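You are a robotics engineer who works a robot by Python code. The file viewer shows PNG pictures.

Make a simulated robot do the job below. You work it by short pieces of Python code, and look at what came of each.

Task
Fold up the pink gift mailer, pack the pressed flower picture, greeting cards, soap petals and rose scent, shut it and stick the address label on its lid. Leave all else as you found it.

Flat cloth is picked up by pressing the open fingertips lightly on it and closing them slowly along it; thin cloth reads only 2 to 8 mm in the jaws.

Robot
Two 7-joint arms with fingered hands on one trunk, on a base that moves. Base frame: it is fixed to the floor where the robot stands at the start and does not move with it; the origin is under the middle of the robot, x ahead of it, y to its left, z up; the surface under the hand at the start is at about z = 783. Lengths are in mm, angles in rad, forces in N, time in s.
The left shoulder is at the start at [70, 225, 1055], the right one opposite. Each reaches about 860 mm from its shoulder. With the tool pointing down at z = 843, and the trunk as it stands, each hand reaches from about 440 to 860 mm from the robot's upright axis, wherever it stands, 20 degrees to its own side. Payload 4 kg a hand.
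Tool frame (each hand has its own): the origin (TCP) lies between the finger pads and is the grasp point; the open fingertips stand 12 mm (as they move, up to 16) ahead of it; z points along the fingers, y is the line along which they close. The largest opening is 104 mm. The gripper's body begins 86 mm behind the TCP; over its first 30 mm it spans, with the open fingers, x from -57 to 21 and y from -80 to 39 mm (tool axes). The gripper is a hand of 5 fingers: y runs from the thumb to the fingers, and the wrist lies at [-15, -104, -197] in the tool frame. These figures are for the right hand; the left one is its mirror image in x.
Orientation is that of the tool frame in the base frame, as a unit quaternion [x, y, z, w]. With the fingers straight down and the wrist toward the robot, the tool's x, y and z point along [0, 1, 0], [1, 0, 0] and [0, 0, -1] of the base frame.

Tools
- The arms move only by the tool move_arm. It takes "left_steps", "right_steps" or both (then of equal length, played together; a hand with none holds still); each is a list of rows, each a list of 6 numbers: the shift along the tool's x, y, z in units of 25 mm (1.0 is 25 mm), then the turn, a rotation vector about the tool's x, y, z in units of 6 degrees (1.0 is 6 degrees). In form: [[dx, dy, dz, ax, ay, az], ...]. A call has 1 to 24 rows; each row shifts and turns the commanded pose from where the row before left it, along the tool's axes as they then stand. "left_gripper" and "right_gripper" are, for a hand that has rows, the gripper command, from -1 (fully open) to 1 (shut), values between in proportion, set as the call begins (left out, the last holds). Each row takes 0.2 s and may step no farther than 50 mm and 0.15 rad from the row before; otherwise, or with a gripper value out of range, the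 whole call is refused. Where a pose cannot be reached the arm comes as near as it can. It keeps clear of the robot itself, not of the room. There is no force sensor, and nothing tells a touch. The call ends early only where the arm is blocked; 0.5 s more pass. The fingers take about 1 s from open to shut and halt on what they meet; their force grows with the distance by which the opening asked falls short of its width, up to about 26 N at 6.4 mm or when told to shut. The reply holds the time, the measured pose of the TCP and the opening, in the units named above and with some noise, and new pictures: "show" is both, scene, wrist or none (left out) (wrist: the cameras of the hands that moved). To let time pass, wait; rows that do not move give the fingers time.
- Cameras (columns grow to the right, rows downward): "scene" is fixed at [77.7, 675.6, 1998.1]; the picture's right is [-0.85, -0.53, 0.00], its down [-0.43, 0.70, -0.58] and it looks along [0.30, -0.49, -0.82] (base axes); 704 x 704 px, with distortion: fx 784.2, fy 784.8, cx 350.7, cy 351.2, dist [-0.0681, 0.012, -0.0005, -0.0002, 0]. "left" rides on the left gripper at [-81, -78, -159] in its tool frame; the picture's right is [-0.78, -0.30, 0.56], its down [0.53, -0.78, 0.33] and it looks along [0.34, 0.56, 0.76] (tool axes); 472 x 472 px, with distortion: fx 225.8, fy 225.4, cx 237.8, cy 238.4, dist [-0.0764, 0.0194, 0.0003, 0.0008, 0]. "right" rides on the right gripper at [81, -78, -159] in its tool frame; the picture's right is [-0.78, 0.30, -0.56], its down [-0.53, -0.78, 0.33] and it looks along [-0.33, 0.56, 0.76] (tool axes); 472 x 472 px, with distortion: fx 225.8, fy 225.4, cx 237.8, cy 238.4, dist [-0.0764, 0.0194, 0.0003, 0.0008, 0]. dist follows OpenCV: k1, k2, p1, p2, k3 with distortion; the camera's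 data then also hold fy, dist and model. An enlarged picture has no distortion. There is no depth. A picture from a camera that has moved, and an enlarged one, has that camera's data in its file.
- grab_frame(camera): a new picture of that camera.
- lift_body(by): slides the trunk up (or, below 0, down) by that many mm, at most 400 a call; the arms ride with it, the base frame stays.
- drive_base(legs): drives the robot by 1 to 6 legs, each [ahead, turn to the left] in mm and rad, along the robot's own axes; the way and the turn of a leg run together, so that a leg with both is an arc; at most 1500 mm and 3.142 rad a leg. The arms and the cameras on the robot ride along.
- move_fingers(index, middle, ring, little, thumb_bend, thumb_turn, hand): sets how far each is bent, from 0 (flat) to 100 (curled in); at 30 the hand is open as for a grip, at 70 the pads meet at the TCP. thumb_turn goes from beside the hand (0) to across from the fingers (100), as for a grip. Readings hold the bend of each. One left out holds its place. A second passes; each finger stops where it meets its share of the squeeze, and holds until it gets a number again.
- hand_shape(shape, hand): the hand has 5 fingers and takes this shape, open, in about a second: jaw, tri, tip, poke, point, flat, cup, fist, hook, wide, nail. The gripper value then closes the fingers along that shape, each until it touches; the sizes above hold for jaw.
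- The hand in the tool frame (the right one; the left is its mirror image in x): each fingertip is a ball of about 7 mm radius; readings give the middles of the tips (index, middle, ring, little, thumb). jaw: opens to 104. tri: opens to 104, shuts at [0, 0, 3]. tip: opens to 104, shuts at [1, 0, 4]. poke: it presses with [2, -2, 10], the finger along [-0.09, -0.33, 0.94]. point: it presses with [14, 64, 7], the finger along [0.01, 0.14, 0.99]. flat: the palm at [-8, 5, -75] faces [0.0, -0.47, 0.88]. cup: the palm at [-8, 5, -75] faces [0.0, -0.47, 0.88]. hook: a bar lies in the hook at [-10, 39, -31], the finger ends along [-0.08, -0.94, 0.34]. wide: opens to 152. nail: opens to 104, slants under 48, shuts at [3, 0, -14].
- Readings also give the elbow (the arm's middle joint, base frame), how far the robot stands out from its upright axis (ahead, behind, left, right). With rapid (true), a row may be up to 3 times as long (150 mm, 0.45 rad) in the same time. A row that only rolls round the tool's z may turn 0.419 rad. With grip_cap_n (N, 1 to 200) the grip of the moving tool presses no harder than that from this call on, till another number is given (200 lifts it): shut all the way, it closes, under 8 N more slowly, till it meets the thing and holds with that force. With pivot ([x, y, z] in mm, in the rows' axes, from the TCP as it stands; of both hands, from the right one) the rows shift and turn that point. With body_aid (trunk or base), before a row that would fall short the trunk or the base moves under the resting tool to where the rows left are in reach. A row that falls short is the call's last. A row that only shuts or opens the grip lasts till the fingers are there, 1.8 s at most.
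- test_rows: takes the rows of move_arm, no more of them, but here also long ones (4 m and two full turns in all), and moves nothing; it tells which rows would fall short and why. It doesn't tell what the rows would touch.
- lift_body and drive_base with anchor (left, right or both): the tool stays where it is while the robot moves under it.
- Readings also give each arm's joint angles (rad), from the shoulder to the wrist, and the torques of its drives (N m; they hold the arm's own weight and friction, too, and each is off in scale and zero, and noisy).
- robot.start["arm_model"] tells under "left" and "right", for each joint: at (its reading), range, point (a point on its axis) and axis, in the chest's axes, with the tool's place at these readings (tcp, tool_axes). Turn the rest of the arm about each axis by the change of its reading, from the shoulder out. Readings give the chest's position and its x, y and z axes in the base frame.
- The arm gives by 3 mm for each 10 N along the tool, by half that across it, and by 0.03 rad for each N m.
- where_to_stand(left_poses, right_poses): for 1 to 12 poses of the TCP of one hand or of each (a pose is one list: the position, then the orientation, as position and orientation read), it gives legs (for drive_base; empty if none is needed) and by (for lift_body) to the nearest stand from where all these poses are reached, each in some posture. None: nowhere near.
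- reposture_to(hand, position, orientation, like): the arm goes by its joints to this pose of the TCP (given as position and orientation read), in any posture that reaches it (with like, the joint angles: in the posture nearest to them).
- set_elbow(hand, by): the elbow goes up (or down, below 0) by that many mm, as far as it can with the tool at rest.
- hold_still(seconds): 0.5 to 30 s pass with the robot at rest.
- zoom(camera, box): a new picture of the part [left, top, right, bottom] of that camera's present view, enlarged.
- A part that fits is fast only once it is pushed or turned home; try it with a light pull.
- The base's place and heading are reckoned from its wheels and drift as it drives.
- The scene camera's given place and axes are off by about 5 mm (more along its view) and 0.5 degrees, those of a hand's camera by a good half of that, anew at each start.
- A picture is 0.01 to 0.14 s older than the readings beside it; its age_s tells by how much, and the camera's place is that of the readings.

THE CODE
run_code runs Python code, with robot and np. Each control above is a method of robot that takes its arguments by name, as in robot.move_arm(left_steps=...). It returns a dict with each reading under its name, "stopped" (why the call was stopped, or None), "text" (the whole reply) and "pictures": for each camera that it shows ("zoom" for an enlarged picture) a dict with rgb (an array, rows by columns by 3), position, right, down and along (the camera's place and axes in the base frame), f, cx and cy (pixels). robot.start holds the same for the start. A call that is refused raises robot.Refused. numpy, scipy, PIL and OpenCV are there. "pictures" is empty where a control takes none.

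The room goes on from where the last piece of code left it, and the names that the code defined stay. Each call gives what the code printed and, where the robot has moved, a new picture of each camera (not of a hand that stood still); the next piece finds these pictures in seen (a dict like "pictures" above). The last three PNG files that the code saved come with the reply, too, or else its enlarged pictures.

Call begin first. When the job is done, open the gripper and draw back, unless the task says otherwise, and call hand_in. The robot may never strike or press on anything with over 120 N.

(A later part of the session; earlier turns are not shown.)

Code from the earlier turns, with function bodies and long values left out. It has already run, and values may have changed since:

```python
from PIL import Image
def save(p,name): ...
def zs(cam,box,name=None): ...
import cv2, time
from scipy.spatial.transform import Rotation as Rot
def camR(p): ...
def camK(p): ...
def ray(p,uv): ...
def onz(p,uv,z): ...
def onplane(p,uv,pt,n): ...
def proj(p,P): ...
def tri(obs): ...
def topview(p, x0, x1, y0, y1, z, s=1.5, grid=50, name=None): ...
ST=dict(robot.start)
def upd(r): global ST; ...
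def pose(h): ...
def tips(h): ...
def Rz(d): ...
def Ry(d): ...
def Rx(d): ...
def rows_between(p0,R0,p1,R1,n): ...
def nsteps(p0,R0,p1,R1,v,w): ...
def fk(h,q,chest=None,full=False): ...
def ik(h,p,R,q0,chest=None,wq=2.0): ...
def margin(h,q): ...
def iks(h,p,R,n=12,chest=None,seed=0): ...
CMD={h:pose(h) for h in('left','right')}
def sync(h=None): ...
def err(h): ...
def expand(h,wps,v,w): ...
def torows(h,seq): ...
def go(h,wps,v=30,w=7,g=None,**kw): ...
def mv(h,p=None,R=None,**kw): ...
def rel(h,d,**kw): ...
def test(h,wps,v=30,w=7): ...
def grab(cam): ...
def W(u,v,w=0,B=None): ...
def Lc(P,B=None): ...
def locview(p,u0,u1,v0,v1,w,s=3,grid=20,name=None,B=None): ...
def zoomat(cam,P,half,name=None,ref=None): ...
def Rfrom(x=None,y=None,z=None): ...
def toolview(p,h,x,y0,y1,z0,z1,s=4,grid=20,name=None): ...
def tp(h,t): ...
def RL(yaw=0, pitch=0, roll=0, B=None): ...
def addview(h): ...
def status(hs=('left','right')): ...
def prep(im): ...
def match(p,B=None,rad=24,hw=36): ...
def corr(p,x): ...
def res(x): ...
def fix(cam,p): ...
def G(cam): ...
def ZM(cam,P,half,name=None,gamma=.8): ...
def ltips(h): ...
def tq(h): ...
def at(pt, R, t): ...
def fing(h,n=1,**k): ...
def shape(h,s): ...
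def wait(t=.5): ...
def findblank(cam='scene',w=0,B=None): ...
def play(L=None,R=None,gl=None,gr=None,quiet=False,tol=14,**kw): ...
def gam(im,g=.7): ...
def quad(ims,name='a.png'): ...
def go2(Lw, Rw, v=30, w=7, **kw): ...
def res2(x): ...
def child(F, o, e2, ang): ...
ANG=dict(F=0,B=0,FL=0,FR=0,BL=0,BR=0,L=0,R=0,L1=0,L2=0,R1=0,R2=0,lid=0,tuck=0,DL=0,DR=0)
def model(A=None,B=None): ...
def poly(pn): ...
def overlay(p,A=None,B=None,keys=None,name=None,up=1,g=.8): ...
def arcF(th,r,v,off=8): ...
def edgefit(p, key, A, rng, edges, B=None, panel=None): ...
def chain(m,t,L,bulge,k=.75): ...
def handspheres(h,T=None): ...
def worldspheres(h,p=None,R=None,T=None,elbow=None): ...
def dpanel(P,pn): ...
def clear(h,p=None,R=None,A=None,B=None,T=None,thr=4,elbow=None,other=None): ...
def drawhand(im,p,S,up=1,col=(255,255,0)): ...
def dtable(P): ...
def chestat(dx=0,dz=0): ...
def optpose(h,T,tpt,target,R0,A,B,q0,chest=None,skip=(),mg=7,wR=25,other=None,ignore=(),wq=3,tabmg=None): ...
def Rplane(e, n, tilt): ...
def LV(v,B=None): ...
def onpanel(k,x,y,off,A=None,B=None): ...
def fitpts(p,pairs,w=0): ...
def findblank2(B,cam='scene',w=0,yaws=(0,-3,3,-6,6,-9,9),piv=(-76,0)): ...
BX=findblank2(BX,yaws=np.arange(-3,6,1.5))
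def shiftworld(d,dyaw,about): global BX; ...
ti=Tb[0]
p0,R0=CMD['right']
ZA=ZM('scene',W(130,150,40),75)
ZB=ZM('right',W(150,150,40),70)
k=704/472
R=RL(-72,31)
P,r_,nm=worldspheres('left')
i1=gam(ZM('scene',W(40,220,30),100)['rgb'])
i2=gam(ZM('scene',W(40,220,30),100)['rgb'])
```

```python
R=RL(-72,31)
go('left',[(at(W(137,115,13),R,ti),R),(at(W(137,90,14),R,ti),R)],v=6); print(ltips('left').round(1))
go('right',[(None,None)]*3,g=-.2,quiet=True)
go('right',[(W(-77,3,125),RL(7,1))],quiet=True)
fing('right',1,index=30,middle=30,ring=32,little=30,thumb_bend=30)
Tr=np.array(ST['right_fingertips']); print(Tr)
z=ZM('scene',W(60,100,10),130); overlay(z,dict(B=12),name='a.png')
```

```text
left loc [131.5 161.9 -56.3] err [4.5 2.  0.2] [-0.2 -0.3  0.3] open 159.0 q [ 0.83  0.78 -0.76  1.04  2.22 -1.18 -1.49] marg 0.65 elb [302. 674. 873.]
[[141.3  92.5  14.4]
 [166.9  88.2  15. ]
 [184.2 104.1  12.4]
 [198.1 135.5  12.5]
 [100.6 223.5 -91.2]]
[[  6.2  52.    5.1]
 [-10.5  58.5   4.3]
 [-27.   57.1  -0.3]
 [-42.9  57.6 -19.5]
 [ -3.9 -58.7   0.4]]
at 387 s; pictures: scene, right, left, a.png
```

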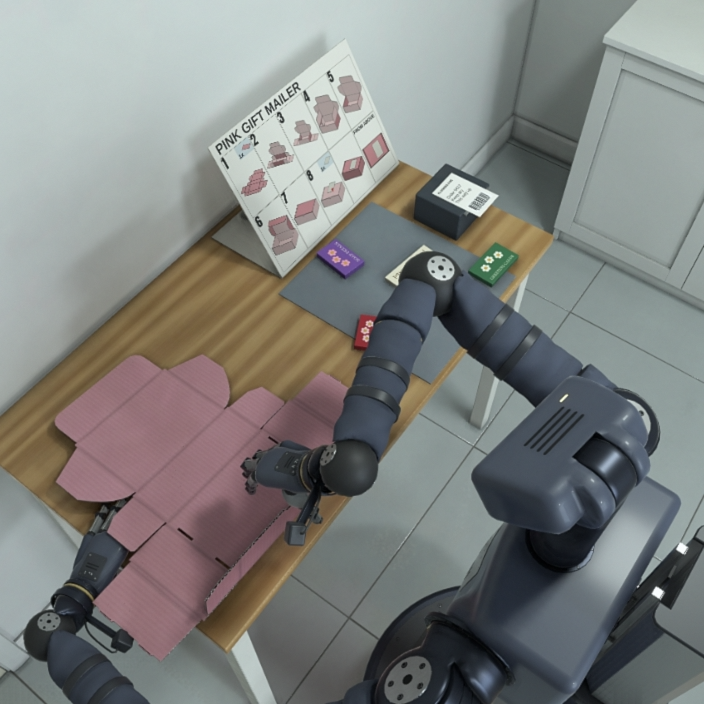

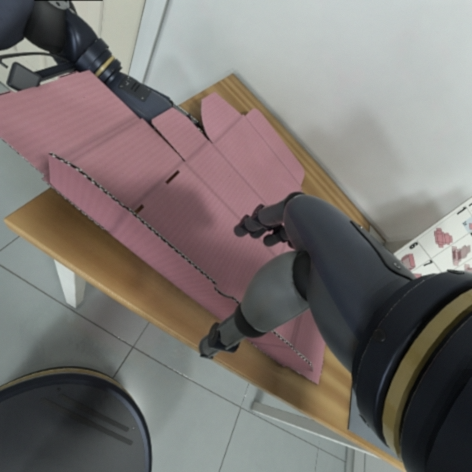

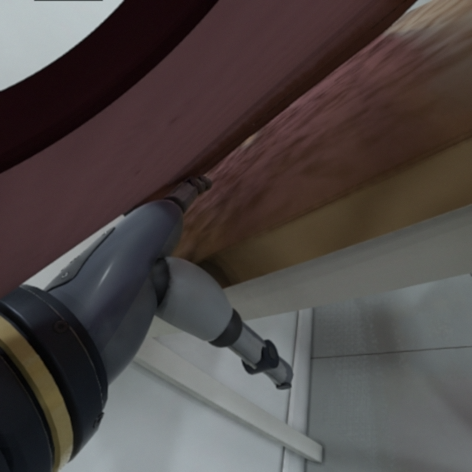

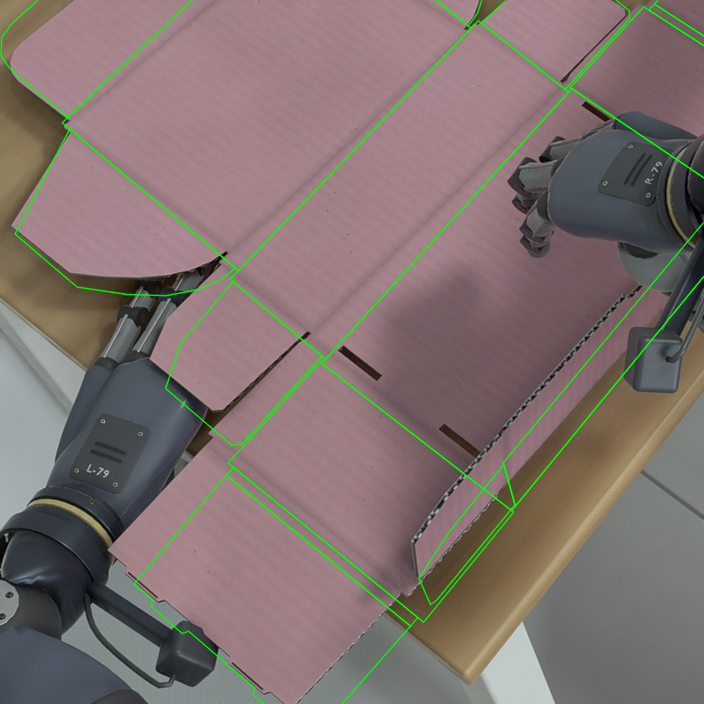

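```python
P,r_,nm=worldspheres('left'); c=P[-1]; print(Lc(c))
ZA=ZM('scene',c,45); ZB=ZM('right',c,55); quad([gam(ZA['rgb']),gam(ZB['rgb'])])
s_=G('scene'); pr=G('right')
for a,b in[((94,602),(92,71)),((185,535),(173,177))]:
    X,e=tri([(s_,a),(pr,b)]); print(Lc(X).round(1),np.round(e,1))
```

```text
[  1.525 285.769  42.237]
[ 74.7 274.6  48.4] [1.7 1.7]
[ 45.3 110.8  28.4] [1.2 1.2]
at 387 s; pictures: a.png
```

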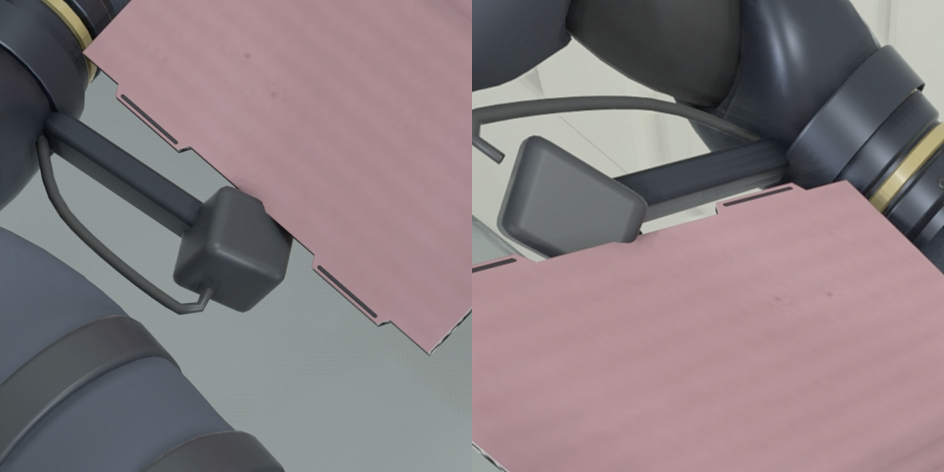

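```python
fing('right',1,index=31,middle=31,ring=34,little=30,thumb_bend=30)
Tr=np.array(ST['right_fingertips']); tr=Tr[:2].mean(0); print(Tr)
for u in(-10,-18):
  for pt in(0,-6):
    R=RL(5,pt); print(u,pt,clear('right',at(W(u,62,7),R,tr),R,dict(B=137),thr=8))
rel('left',LV([0,5,0]),quiet=True)
R=RL(5,-3)
go('right',[(at(W(-12,62,110),R,tr),R),(at(W(-12,62,35),R,tr),R)],v=20,quiet=True)
go('right',[(at(W(-12,62,1),R,tr),R)],v=5); print(ltips('right').round(1))
z=ZM('scene',W(60,100,10),130); overlay(z,dict(B=20),name='a.png')
```

```text
[[  5.6  55.2   3.7]
 [-10.8  58.5   3.8]
 [-26.4  54.4   0.5]
 [-42.9  57.6 -19.5]
 [ -3.9 -58.7   0.4]]
-10 0 {'wrist-tuck': -18.9, 'flange-tuck': -6.2, 'palm-lid': -2.1, 'middle1-lid': -0.1, 'middleT-base': -0.0, 'indexT-base': 0.0, 'ring1-lid': 0.8, 'middleT-table': 1.6, 'indexT-table': 1.6, 'little1-lid': 1.7, 'index1-lid': 3.1, 'ringT-base': 3.2, 'ringT-table': 4.9, 'middle2-lid': 5.6, 'flange-lid': 6.2, 'thumbT-table': 6.6}
-10 -6 {'wrist-tuck': -31.8, 'palm-lid': -10.0, 'flange-tuck': -10.0, 'middle1-lid': -7.7, 'ring1-lid': -7.1, 'little1-lid': -7.0, 'index1-lid': -4.7, 'cam-tuck': -3.6, 'middleT-base': -0.2, 'indexT-base': 0.2, 'flange-lid': 1.0, 'middleT-table': 1.4, 'indexT-table': 1.8, 'middle2-lid': 3.1, 'ringT-base': 3.5, 'palm-tuck': 3.5, 'ringT-table': 5.1, 'little2-lid': 5.2, 'ring2-lid': 7.0, 'middle1-B': 7.1, 'middle2-B': 7.6}
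-18 0 {'wrist-tuck': -11.3, 'flange-tuck': -0.8, 'middleT-base': -0.0, 'indexT-base': 0.0, 'middleT-table': 1.6, 'indexT-table': 1.6, 'ringT-base': 3.2, 'palm-lid': 3.4, 'ringT-table': 4.9, 'middle1-lid': 5.3, 'ring1-lid': 6.3, 'little1-lid': 7.2}
-18 -6 {'wrist-tuck': -33.1, 'flange-tuck': -10.0, 'palm-lid': -4.5, 'middle1-lid': -2.2, 'little1-lid': -1.6, 'ring1-lid': -1.6, 'middleT-base': -0.2, 'indexT-base': 0.2, 'index1-lid': 0.8, 'middleT-table': 1.4, 'indexT-table': 1.8, 'cam-tuck': 1.9, 'ringT-base': 3.5, 'flange-lid': 5.0, 'ringT-table': 5.1, 'palm-tuck': 7.8}
right loc [-63.6  60.5  17.1] err [5.1 0.5 9.4] [ 0.1 -2.3 -0.5] open 99.4 q [ 1.54 -0.1  -1.64  1.76  0.91 -1.64  1.77] marg 0.3 elb [ 382.   42. 1016.]
[[  -9.    70.4   12.7]
 [  -5.6   54.    12.6]
 [  -7.3   38.4   15.9]
 [  -2.5   22.2   35.8]
 [-122.1   52.5   17.2]]
at 392 s; pictures: scene, right, left, a.png
```

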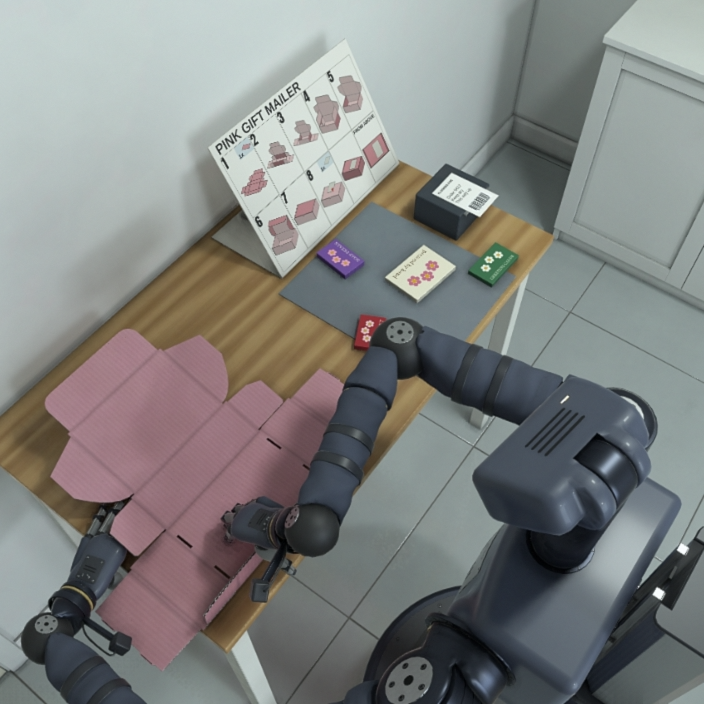

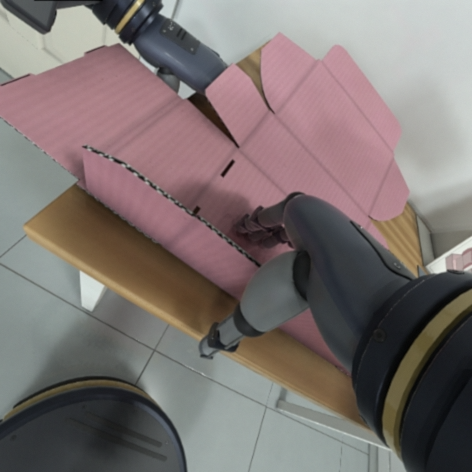

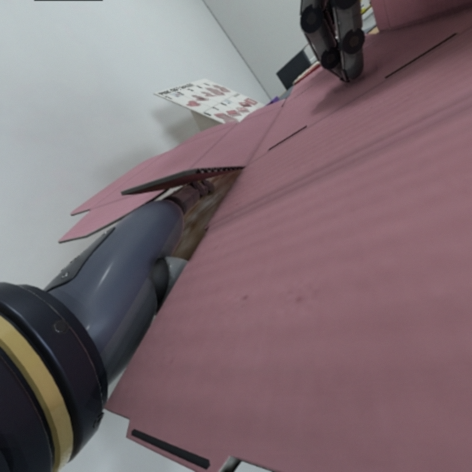

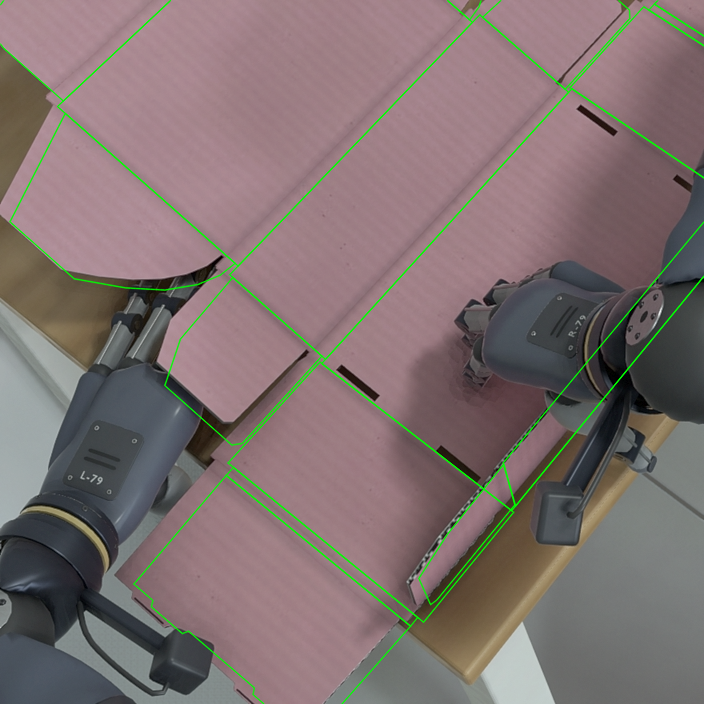

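```python
R=RL(5,-3)
go('right',[(at(W(-12,62,120),R,tr),R)],v=15,quiet=True)
fing('right',1,index=50,middle=50,ring=52,little=45,thumb_bend=68)
fing('right',1,index=50,middle=50,ring=52,little=45,thumb_bend=68)
Tr=np.array(ST['right_fingertips']); tr=Tr[:2].mean(0); print(Tr)
R=RL(10,0)
print(clear('right',at(W(35,62,7),R,tr),R,dict(B=100),thr=8))
go('right',[(at(W(38,62,110),R,tr),R),(at(W(38,62,35),R,tr),R)],v=20,quiet=True)
go('right',[(at(W(36,62,0),R,tr),R)],v=5); print(ltips('right').round(1))
z=ZM('scene',W(60,100,10),130); overlay(z,dict(B=22),name='a.png')
```

```text
[[  6.3  32.3   4. ]
 [-11.2  32.8   4. ]
 [-27.4  32.3   0.3]
 [-43.   41.5 -12. ]
 [  2.9 -11.5   2.6]]
{'middleT-base': -0.0, 'indexT-base': -0.0, 'middle1-B': -0.0, 'middle2-B': 0.5, 'thumbT-base': 1.4, 'middleT-table': 1.6, 'indexT-table': 1.6, 'ring1-B': 2.6, 'thumbT-table': 3.0, 'ring2-B': 3.1, 'ringT-base': 3.7, 'ringT-table': 5.3}
right loc [ 8.  60.1 13.9] err [4.6 1.  9.9] [ 0.5 -1.2 -0.3] open 24.1 q [ 1.5  -0.04 -1.62  1.6   0.83 -1.46  1.51] marg 0.36 elb [ 381.   23. 1005.]
[[38.1 71.4 10.1]
 [42.5 54.3 10.5]
 [44.5 38.6 14.1]
 [55.9 24.6 26.5]
 [ 0.5 61.3 13.5]]
at 400 s; pictures: scene, right, a.png
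```

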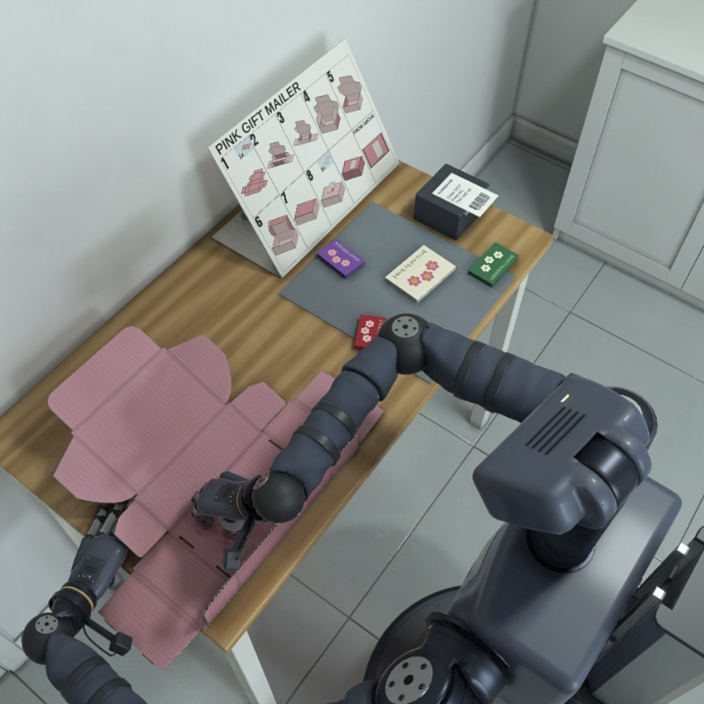

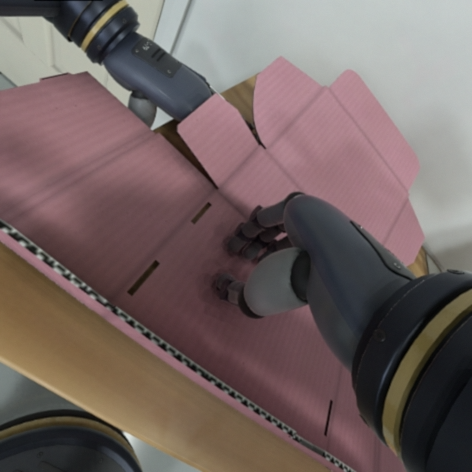

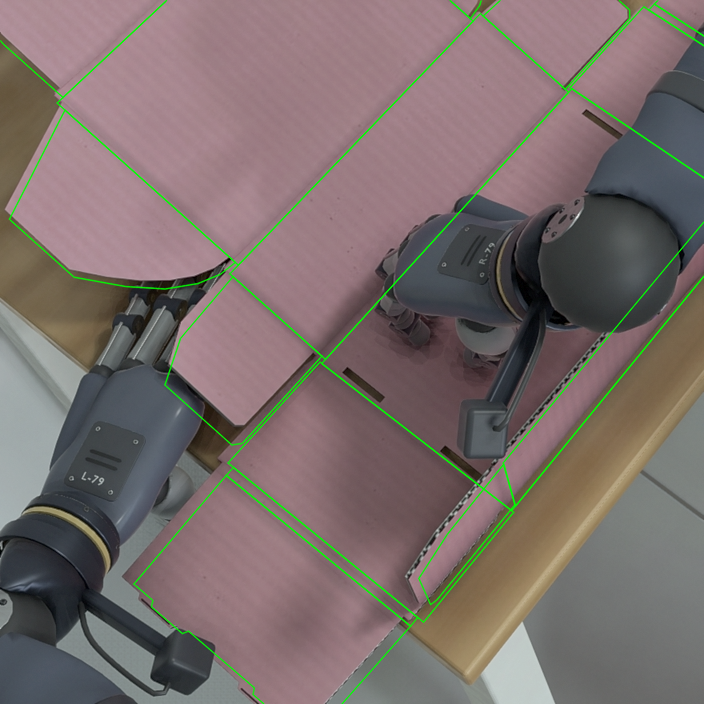

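```python
BX=dict(c=W(2,0),yaw=BX['yaw'])
def bpose(th,r,yw,pt,v=88):
    R=RL(yw,pt); return at(onpanel('B',-v,r,-8,dict(B=th))+LV([-3,0,0]),R,ti),R
ims=[]
for seg in [[(25,66,-73,32),(35,66,-76,32)],[(48,66,-82,28),(62,66,-92,21)]]:
    go('left',[bpose(*x) for x in seg],v=6,w=3); print(ltips('left')[0].round(1),ST['left_fingertips'][0],ltips('right')[0].round(1))
    ims.append(overlay(G('right'),dict(B=seg[-1][0]),keys=['B','BL','lid','DL','base']))
quad(ims)
```

```text
left loc [132.  158.5 -40.4] err [4.5 1.3 0.8] [-0.  -0.2  0.5] open 155.4 q [ 0.89  0.75 -0.79  0.96  2.23 -1.26 -1.52] marg 0.63 elb [315. 661. 880.]
[138.8  91.4  25.2] [-9.9, 91.4, -20.2] [38.9 71.   8.9]
left loc [129.4 169.3  -1. ] err [3.  1.2 2.7] [-0.  -0.3  0.7] open 157.6 q [ 1.16  0.65 -0.91  0.75  2.07 -1.6  -1.57] marg 0.41 elb [364. 630. 929.]
[119.   90.1  53.1] [-8.4, 93.5, -22.1] [38.8 70.9  9. ]
at 404 s; pictures: scene, left, a.png
```

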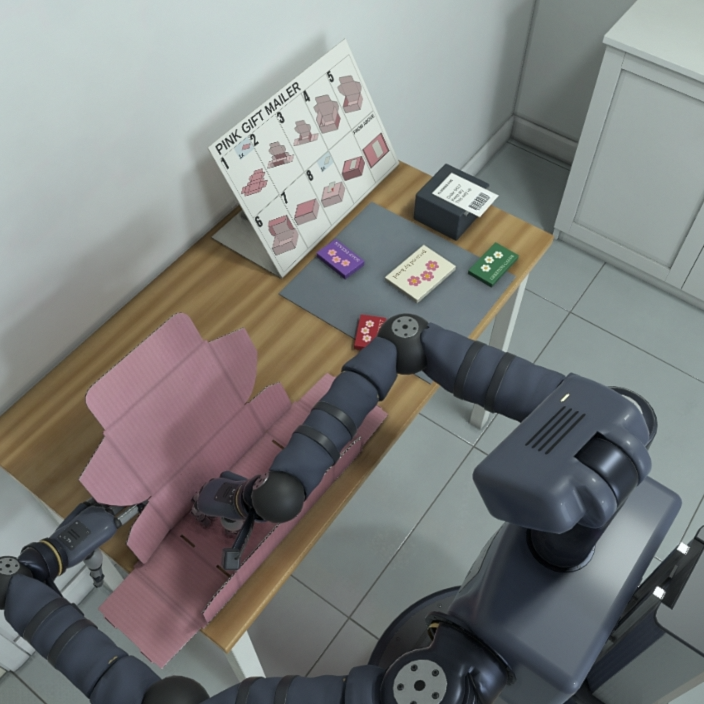

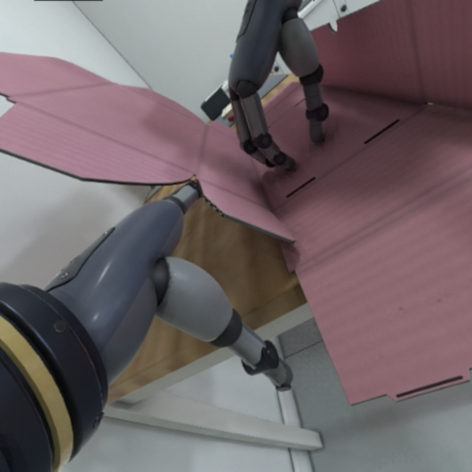

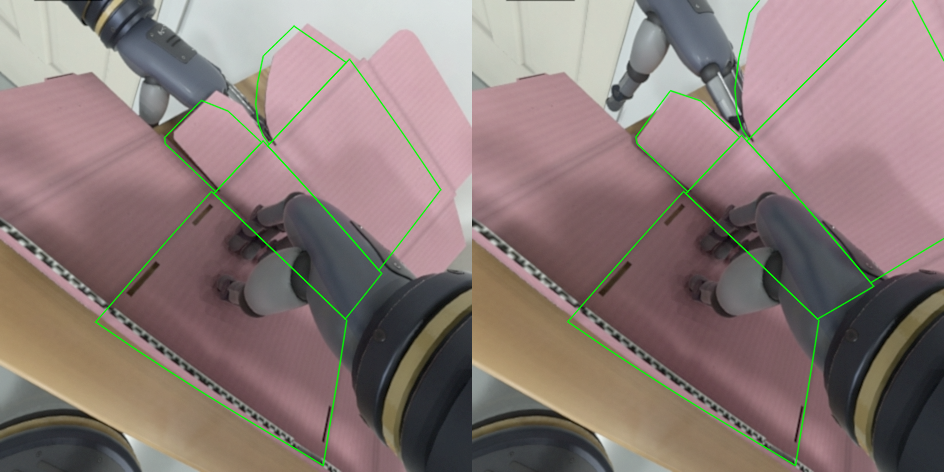

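```python
go('left',[bpose(*x) for x in [(75,66,-100,15),(90,66,-104,11)]],v=6,w=3); print(ltips('left')[0].round(1),ST['left_fingertips'][0],ltips('right')[0].round(1))
i1=overlay(G('left'),dict(B=88))
go('left',[bpose(*x) for x in [(70,66,-98,16),(48,66,-85,24)]],v=10,w=4,quiet=True)
p=G('left'); e=edgefit(p,'B',ANG,np.arange(35,75),[2,3,4],panel='BL'); print(e)
i2=overlay(p,dict(B=e[0][0])); quad([i1,i2])
```

```text
left loc [119.3 171.7  25.5] err [ 4.4 -0.2  2.9] [-0.1 -0.3  0.8] open 157.6 q [ 1.28  0.61 -0.99  0.76  1.95 -1.75 -1.61] marg 0.26 elb [380. 617. 960.]
[91.6 87.4 66. ] [-7.6, 94.5, -23.0] [38.7 70.9  9. ]
[(63.0, 0.44), (60.0, 0.43), (49.0, 0.42)]
at 408 s; pictures: scene, left, a.png
```

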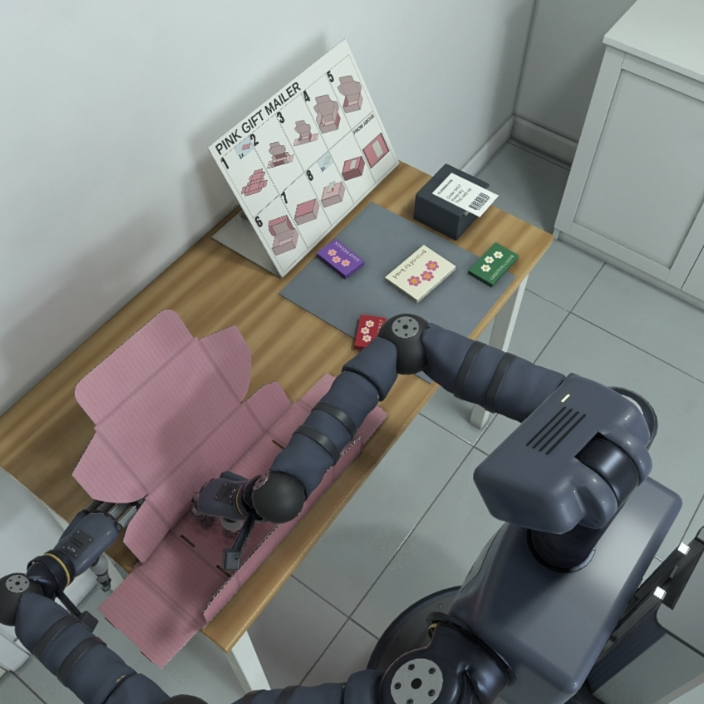

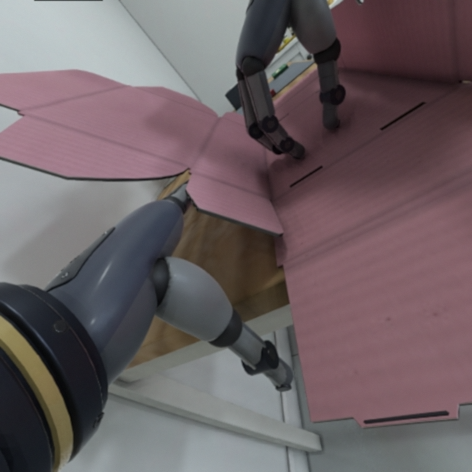

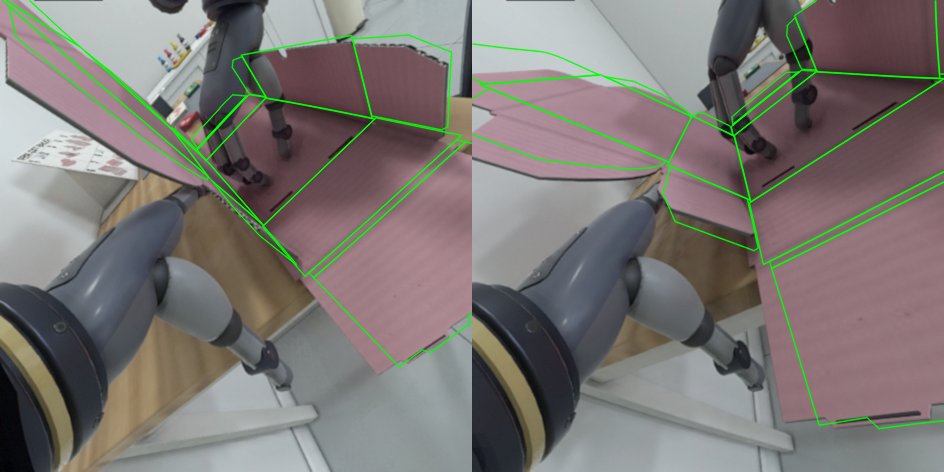

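```python
def pinkness(im):
    f=im.astype(np.float32)+3; return (f[...,2]-f[...,1])/f.sum(2)+.5*(f[...,0]-f[...,1])/f.sum(2)
def findslots(cam='scene',B=None,half=110,rad=16,name=None,w=-.5):
    B=B or BX; p=ZM(cam,W(0,0,0,B),half) if half else G(cam); I=locview(p,-90,90,-150,150,w,s=3,grid=0,B=B)
    g=np.log(I.astype(np.float32)+5); f=(g[...,2]*1.0-g[...,1]*.3).astype(np.float32)
    t=np.ones((132,39),np.float32); t[18:114,12:27]=0; t=cv2.GaussianBlur(t,(0,0),1.2); A=[];Q=[]
    for u,v in[(40.7,111.8),(-40.7,111.8),(40.7,-111.8),(-40.7,-111.8)]:
        r=int((90-u)*3); c=int((150-v)*3); k=rad*3; r0=max(0,r-66-k); c0=max(0,c-19-k)
        m=cv2.matchTemplate(f[r0:r+66+k,c0:c+20+k],t,cv2.TM_CCOEFF_NORMED); _,mx,_,(x,y)=cv2.minMaxLoc(m)
        if mx>.6: A.append((u,v)); Q.append((90-(r0+y+66)/3,150-(c0+x+19.5)/3))
    if name: Image.fromarray(I).save(name)
    A=np.array(A);Q=np.array(Q)
    if len(A)<2: print('slots: too few',A,Q); return B
    a0=A-A.mean(0);p0=Q-Q.mean(0); th=np.degrees(np.arctan2((a0[:,0]*p0[:,1]-a0[:,1]*p0[:,0]).sum(),(a0*p0).sum())); R=Rz(th)[:2,:2]; c=Q.mean(0)-R@A.mean(0)
    print('slots',cam,len(A),'shift',c.round(1),round(th,2),'res',np.linalg.norm(A@R.T+c-Q,axis=1).round(1)); return dict(c=W(c[0],c[1],0,B),yaw=B['yaw']+th)
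R=RL(10,0)
go('right',[(at(W(36,62,15),R,tr),R),(at(W(30,62,115),R,tr),R),(W(-50,-120,150),RL(20,0))],v=20,quiet=True)
b=findslots('right',half=0); b=findslots('left',half=0); BX=findslots(name='a.png')
```

```text
slots right 4 shift [-6.9 -5.1] 0.08 res [1.1 0.6 0.7 0.9]
slots left 2 shift [ -9.6 -10.1] -0.23 res [0.8 0.8]
slots scene 4 shift [-8.8 -6.4] 0.32 res [0.3 0.4 0.8 0.9]
at 412 s; pictures: scene, right, a.png
```

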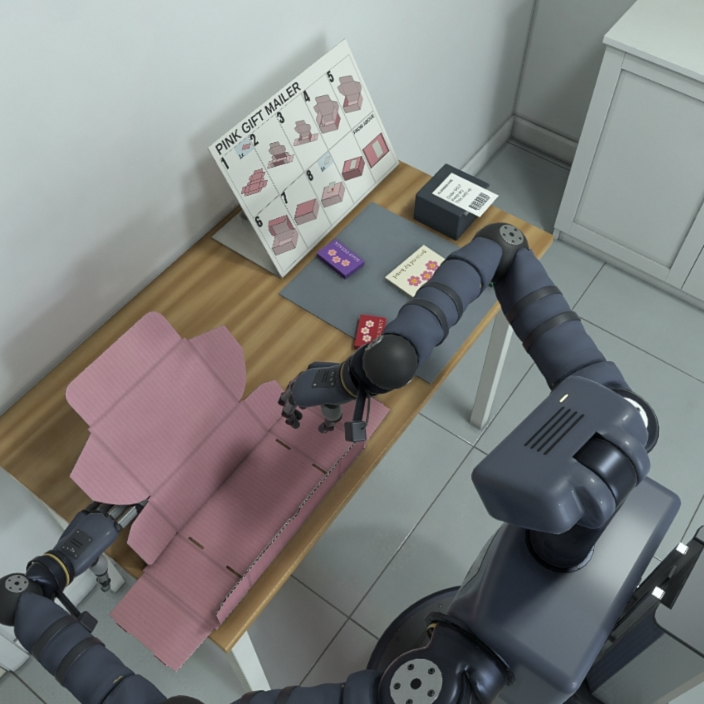

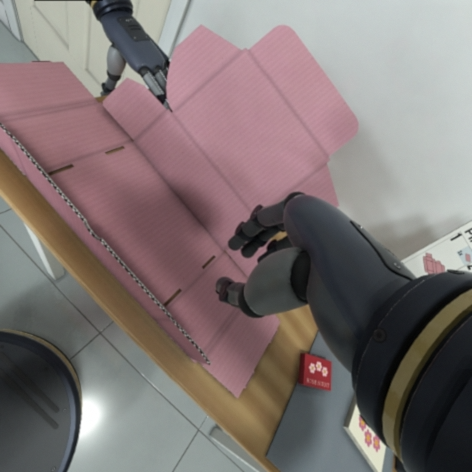

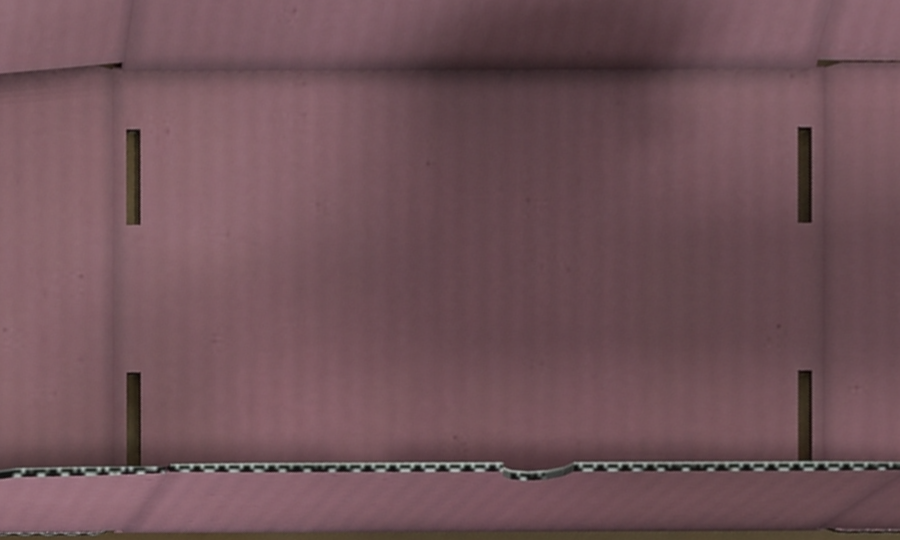

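```python
fing('right',2,index=31,middle=31,ring=34,little=30,thumb_bend=30)
Tr=np.array(ST['right_fingertips']); tr=Tr[:2].mean(0); print(Tr)
ANG['F']=86
for u,pt in[(-24,4),(-24,8),(-30,6)]:
    R=RL(3,pt); print(u,pt,clear('right',at(W(u,65,7),R,tr),R,dict(B=138),thr=8))
R=RL(3,6)
go('right',[(at(W(-28,65,125),R,tr),R),(at(W(-28,65,20),R,tr),R)],v=20,quiet=True); t0=tq('right')
go('right',[(at(W(-28,65,-3),R,tr),R)],v=5); print(ltips('right').round(1),tq('right')-t0)
```

```text
[[  5.2  57.3   2.7]
 [-11.3  57.9   4. ]
 [-27.3  54.3   0.2]
 [-42.2  54.5 -17.4]
 [ -6.2 -58.    0.8]]
-24 4 {'middleT-base': -0.6, 'indexT-base': 0.6, 'middleT-table': 1.0, 'indexT-table': 2.2, 'ringT-base': 2.9, 'ringT-table': 4.5, 'palm-F': 5.3, 'wrist-tuck': 7.1}
-24 8 {'middleT-base': -0.6, 'palm-F': -0.1, 'indexT-base': 0.6, 'middleT-table': 1.0, 'indexT-table': 2.2, 'ringT-base': 2.7, 'ringT-table': 4.3, 'little1-F': 6.8}
-30 6 {'middleT-base': -0.6, 'indexT-base': 0.6, 'palm-F': 1.0, 'middleT-table': 1.0, 'indexT-table': 2.2, 'ringT-base': 2.8, 'ringT-table': 4.4, 'little1-F': 4.7, 'index1-F': 7.3}
right loc [-82.2  65.2   2.6] err [ 3.5 -0.1  8.3] [-0.2 -2.  -0.3] open 101.6 q [ 1.46 -0.15 -1.67  1.88  0.7  -1.81  1.89] marg 0.2 elb [376.  59. 980.]
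[[ -25.4   73.     7.9]
 [ -23.1   56.3    7.6]
 [ -27.2   40.4   10.1]
 [ -28.7   25.5   27.5]
 [-139.1   56.2   -6.3]] [-6.24  0.85 -4.97 -0.97  2.08  0.62 -0.02]
at 419 s; pictures: scene, right
```

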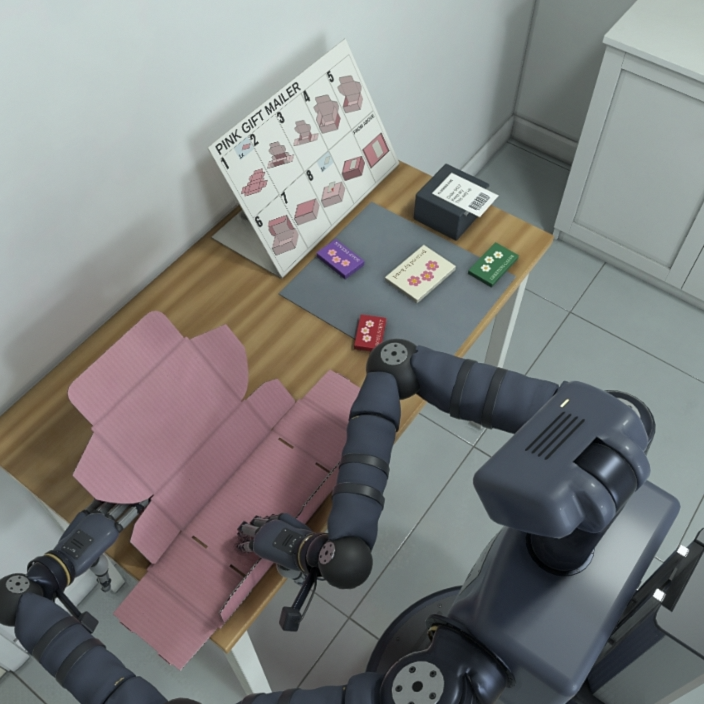

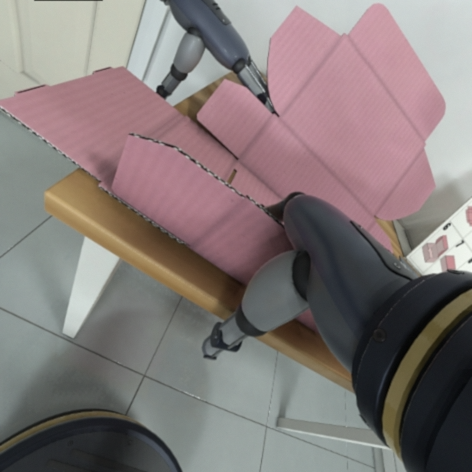

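```python
def swivels(h,p,R,q0,n=14,step=.12):
    out=[]
    for sg in(-1,1):
        q=np.array(q0,float)
        for i in range(n):
            J=np.zeros((6,7)); P0,R0=fk(h,q)
            for j in range(7):
                d=np.zeros(7); d[j]=1e-4; P1,R1=fk(h,q+d); J[:,j]=np.r_[P1-P0,200*Rot.from_matrix(R1@R0.T).as_rotvec()]/1e-4
            nv=np.linalg.svd(J)[2][-1]
            if i==0: nv=nv*np.sign(nv[2])*sg
            elif nv@prev<0: nv=-nv
            prev=nv; q,e=ik(h,p,R,q+step*nv,wq=.5)
            if e>2: break
            out.append((sg*(i+1),q.copy(),fk(h,q,full=True)[2][3]))
    return sorted(out,key=lambda x:x[0])
p,R=pose('right')
for i,q,el in swivels('right',p,R,ST['right_joint angles'],n=8,step=.2):
    print(i,q.round(2),Lc(el).round(0),{k:v for k,v in clear('right',A=dict(B=138),elbow=el,thr=25).items() if 'fore' in k})
```

```text
-8 [ 2.15 -0.37 -2.08  1.87  1.21 -1.19  2.32] [-161. -175.  397.] {'forearm-tuck': 20.8}
-7 [ 2.15 -0.37 -2.08  1.87  1.21 -1.19  2.32] [-161. -175.  397.] {'forearm-tuck': 20.8}
-6 [ 2.13 -0.36 -2.07  1.87  1.19 -1.22  2.3 ] [-156. -179.  392.] {'forearm-tuck': 19.8}
-5 [ 2.01 -0.3  -2.01  1.87  1.12 -1.33  2.25] [-136. -196.  365.] {'forearm-tuck': 14.0}
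-4 [ 1.9  -0.26 -1.95  1.87  1.05 -1.44  2.19] [-119. -210.  335.] {'forearm-tuck': 6.6}
-3 [ 1.79 -0.22 -1.88  1.87  0.97 -1.55  2.13] [-107. -222.  303.] {'forearm-tuck': -3.2}
-2 [ 1.68 -0.19 -1.81  1.87  0.89 -1.64  2.05] [-100. -232.  269.] {'forearm-tuck': -15.9}
-1 [ 1.57 -0.16 -1.74  1.87  0.8  -1.73  1.97] [ -97. -239.  235.] {'forearm-tuck': -27.5}
1 [ 1.35 -0.14 -1.61  1.87  0.6  -1.88  1.8 ] [-104. -246.  168.] {'forearm-tuck': -17.8, 'forearm-lid': 18.4, 'forearm-DR': 22.2}
2 [ 1.25 -0.14 -1.54  1.87  0.49 -1.94  1.7 ] [-112. -246.  137.] {'forearm-tuck': -3.5, 'forearm-DR': 17.5, 'forearm-lid': 19.1}
3 [ 1.15 -0.15 -1.48  1.87  0.39 -1.98  1.6 ] [-123. -244.  111.] {'forearm-tuck': 10.4, 'forearm-DR': 24.3}
4 [ 1.15 -0.15 -1.48  1.87  0.39 -1.98  1.6 ] [-123. -244.  111.] {'forearm-tuck': 10.4, 'forearm-DR': 24.3}
5 [ 1.15 -0.15 -1.48  1.87  0.39 -1.98  1.6 ] [-123. -244.  111.] {'forearm-tuck': 10.4, 'forearm-DR': 24.3}
6 [ 1.15 -0.15 -1.48  1.87  0.39 -1.98  1.6 ] [-123. -244.  111.] {'forearm-tuck': 10.4, 'forearm-DR': 24.3}
7 [ 1.15 -0.15 -1.48  1.87  0.39 -1.98  1.6 ] [-123. -244.  111.] {'forearm-tuck': 10.4, 'forearm-DR': 24.3}
8 [ 1.15 -0.15 -1.48  1.87  0.39 -1.98  1.6 ] [-123. -244.  111.] {'forearm-tuck': 10.4, 'forearm-DR': 24.3}
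at 419 s; pictures: none, as the robot has not moved
```

```python
r=upd(robot.set_elbow(hand='right',by=150)); print(r['stopped']); status(['right']); print(ltips('right').round(1))
for x in [(90,66,-104,11),(110,66,-105,3),(125,66,-102,-3),(138,66,-100,-6)]:
    p,R=bpose(*x); print(x[0],clear('left',p,R,dict(B=x[0],BL=12),thr=5,other=worldspheres('right')))
go('left',[bpose(*x) for x in [(62,66,-92,21),(75,66,-100,15),(92,66,-104,11),(110,66,-105,3)]],v=7,w=3); print(ltips('left')[0].round(1),ltips('right')[0].round(1))
i1=overlay(G('left'),dict(B=108,BL=12))
go('left',[bpose(*x) for x in [(125,66,-102,-3)]],v=6,w=3); print(ltips('left')[0].round(1),ltips('right')[0].round(1))
i2=overlay(G('left'),dict(B=123,BL=12)); quad([i1,i2])
```

```text
None
right loc [-82.5  65.9   0.8] err [3.2 0.7 6.5] [-0.2 -2.  -0.3] open 103.9 q [ 1.95 -0.28 -1.98  1.88  1.08 -1.4   2.22] marg 0.12 elb [ 351.   99. 1128.]
[[ -22.8   75.2    7.3]
 [ -22.7   58.     8.7]
 [ -27.5   41.2    8.3]
 [ -29.1   26.3   25.7]
 [-139.5   57.    -8.1]]
90 {'indexT-B': -3.3, 'index2-B': 0.3, 'index2-lid': 1.3, 'indexT-lid': 1.8, 'index2-DL': 2.6, 'index2-BL': 4.3, 'indexT-DL': 4.6}
110 {'indexT-B': -3.3, 'indexT-lid': 3.5, 'index2-B': 3.6, 'index2-lid': 4.1}
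125 {'indexT-B': -3.0, 'indexT-lid': 3.8}
138 {'indexT-B': -2.6, 'indexT-lid': 3.9}
left loc [ 99.5 175.9  35.5] err [ 4.9 -0.2  1.3] [-0.1 -0.4  1. ] open 159.6 q [ 1.27  0.74 -1.02  1.09  1.91 -1.7  -1.42] marg 0.31 elb [361. 654. 953.]
[70.6 85.4 64.2] [-24.6  74.2   7.1]
left loc [ 77.5 180.4  41.1] err [3.2 0.  3. ] [-0.6  0.   1.2] open 161.0 q [ 1.27  0.83 -1.06  1.29  1.88 -1.64 -1.28] marg 0.37 elb [340. 679. 964.]
[54.2 85.6 61.8] [-24.1  74.9   9.3]
at 425 s; pictures: scene, left, a.png
```

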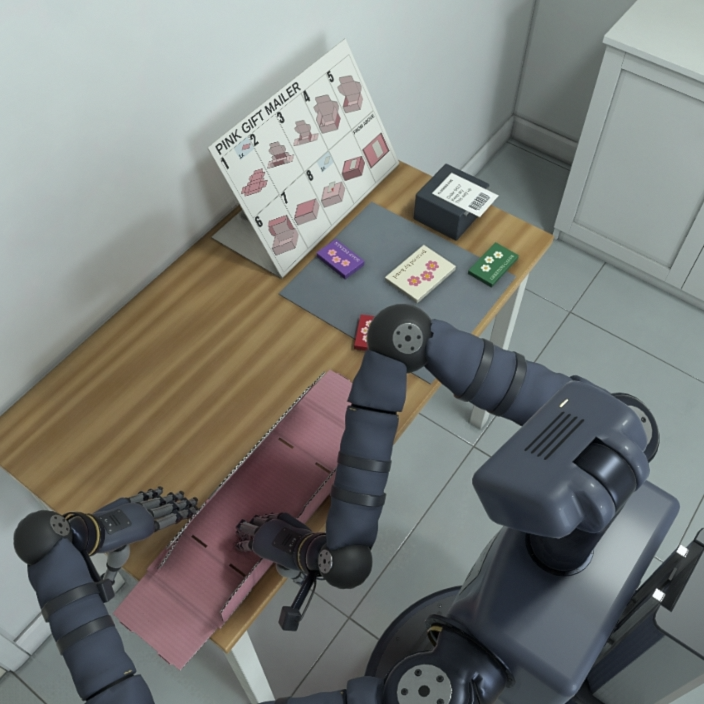

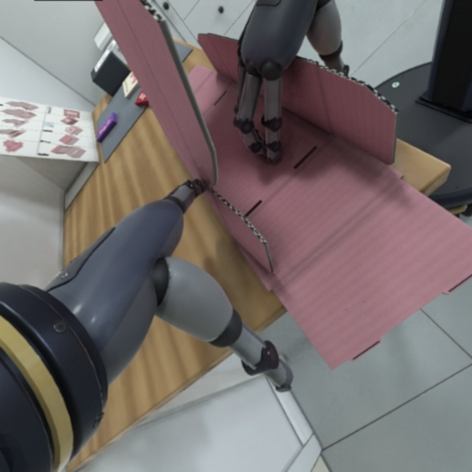

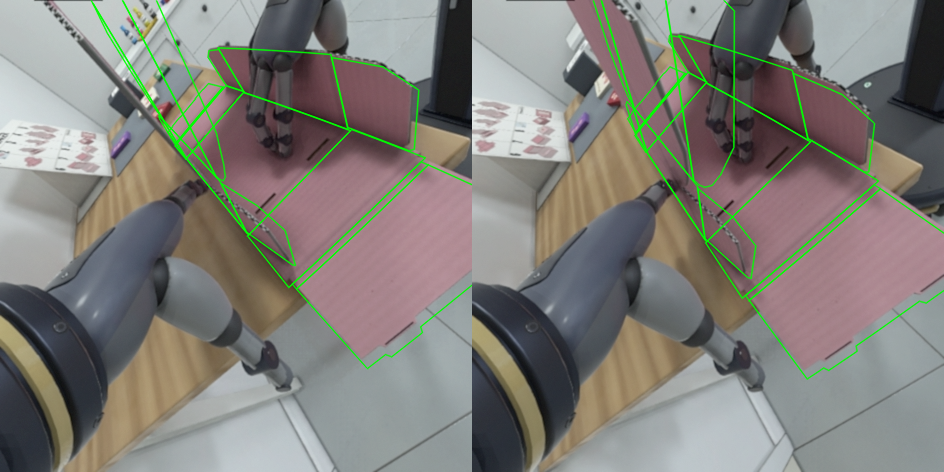

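```python
def measB(rng):
    p=G('scene'); return edgefit(p,'B',{**ANG,'BL':12},rng,[4,5,6],panel='tuck'),edgefit(p,'B',{**ANG,'BL':12},rng,[1],panel='lid'),p
for th in(136,146):
    go('left',[bpose(th,66,-100,-7)],v=5,w=3,quiet=True); e=measB(np.arange(110,150,.5)); print(th,ltips('left')[0].round(1),ltips('right')[0].round(1),e[:2])
i1=overlay(G('left'),dict(B=e[0][0][0],BL=12)); i2=overlay(ZM('scene',W(0,0,100),170),dict(B=e[0][0][0],BL=12)); quad([i1,i2])
```

```text
136 [40.9 86.  55.2] [-25.3  74.    5.3] ([(125.0, 1.44), (114.0, 0.79), (147.5, 0.7)], [(113.5, 0.5), (116.5, 0.29), (117.5, 0.28)])
146 [32.9 85.2 48.4] [-23.3  75.2   6.6] ([(134.0, 0.83), (135.0, 0.8), (114.0, 0.79)], [(113.5, 0.49), (125.5, 0.38), (124.5, 0.38)])
at 427 s; pictures: scene, left, a.png
```

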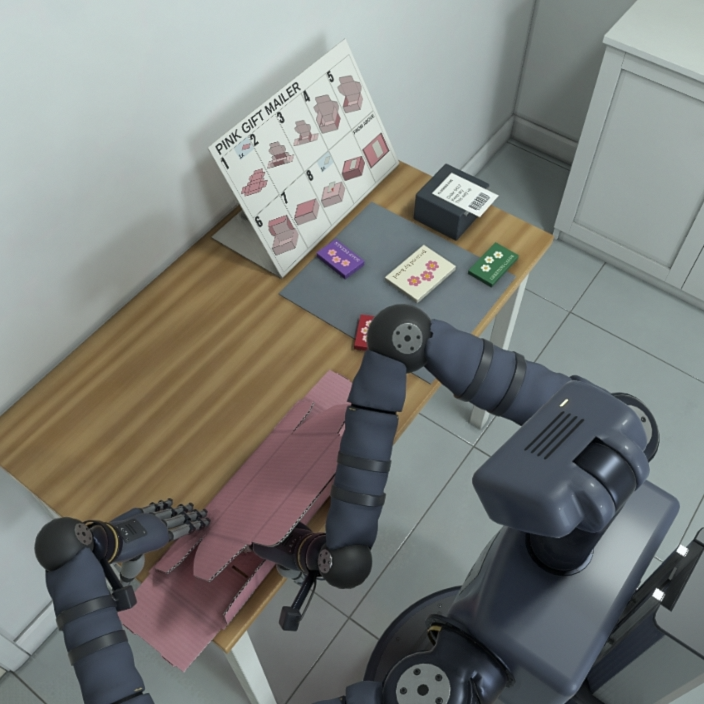

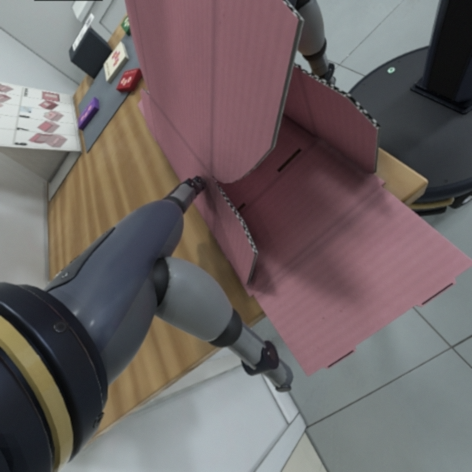

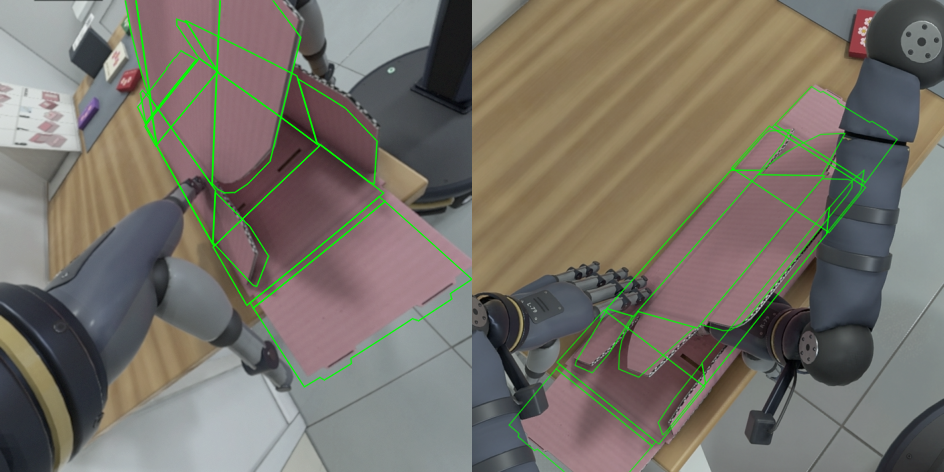

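```python
go('left',[bpose(*x) for x in [(125,66,-102,-3),(105,66,-104,5),(85,66,-102,12),(68,66,-96,17)]],v=8,w=3,quiet=True); wait(2)
e=measB(np.arange(70,105,.5)); print(e[:2])
i1=overlay(G('left'),dict(B=e[0][0][0],BL=12)); i2=overlay(ZM('scene',W(0,0,100),170),dict(B=e[0][0][0],BL=12)); quad([i1,i2])
```

```text
([(89.5, 1.02), (87.0, 0.4), (80.5, 0.38)], [(89.5, 0.41), (103.0, 0.37), (92.0, 0.24)])
at 433 s; pictures: scene, right, left, a.png
```

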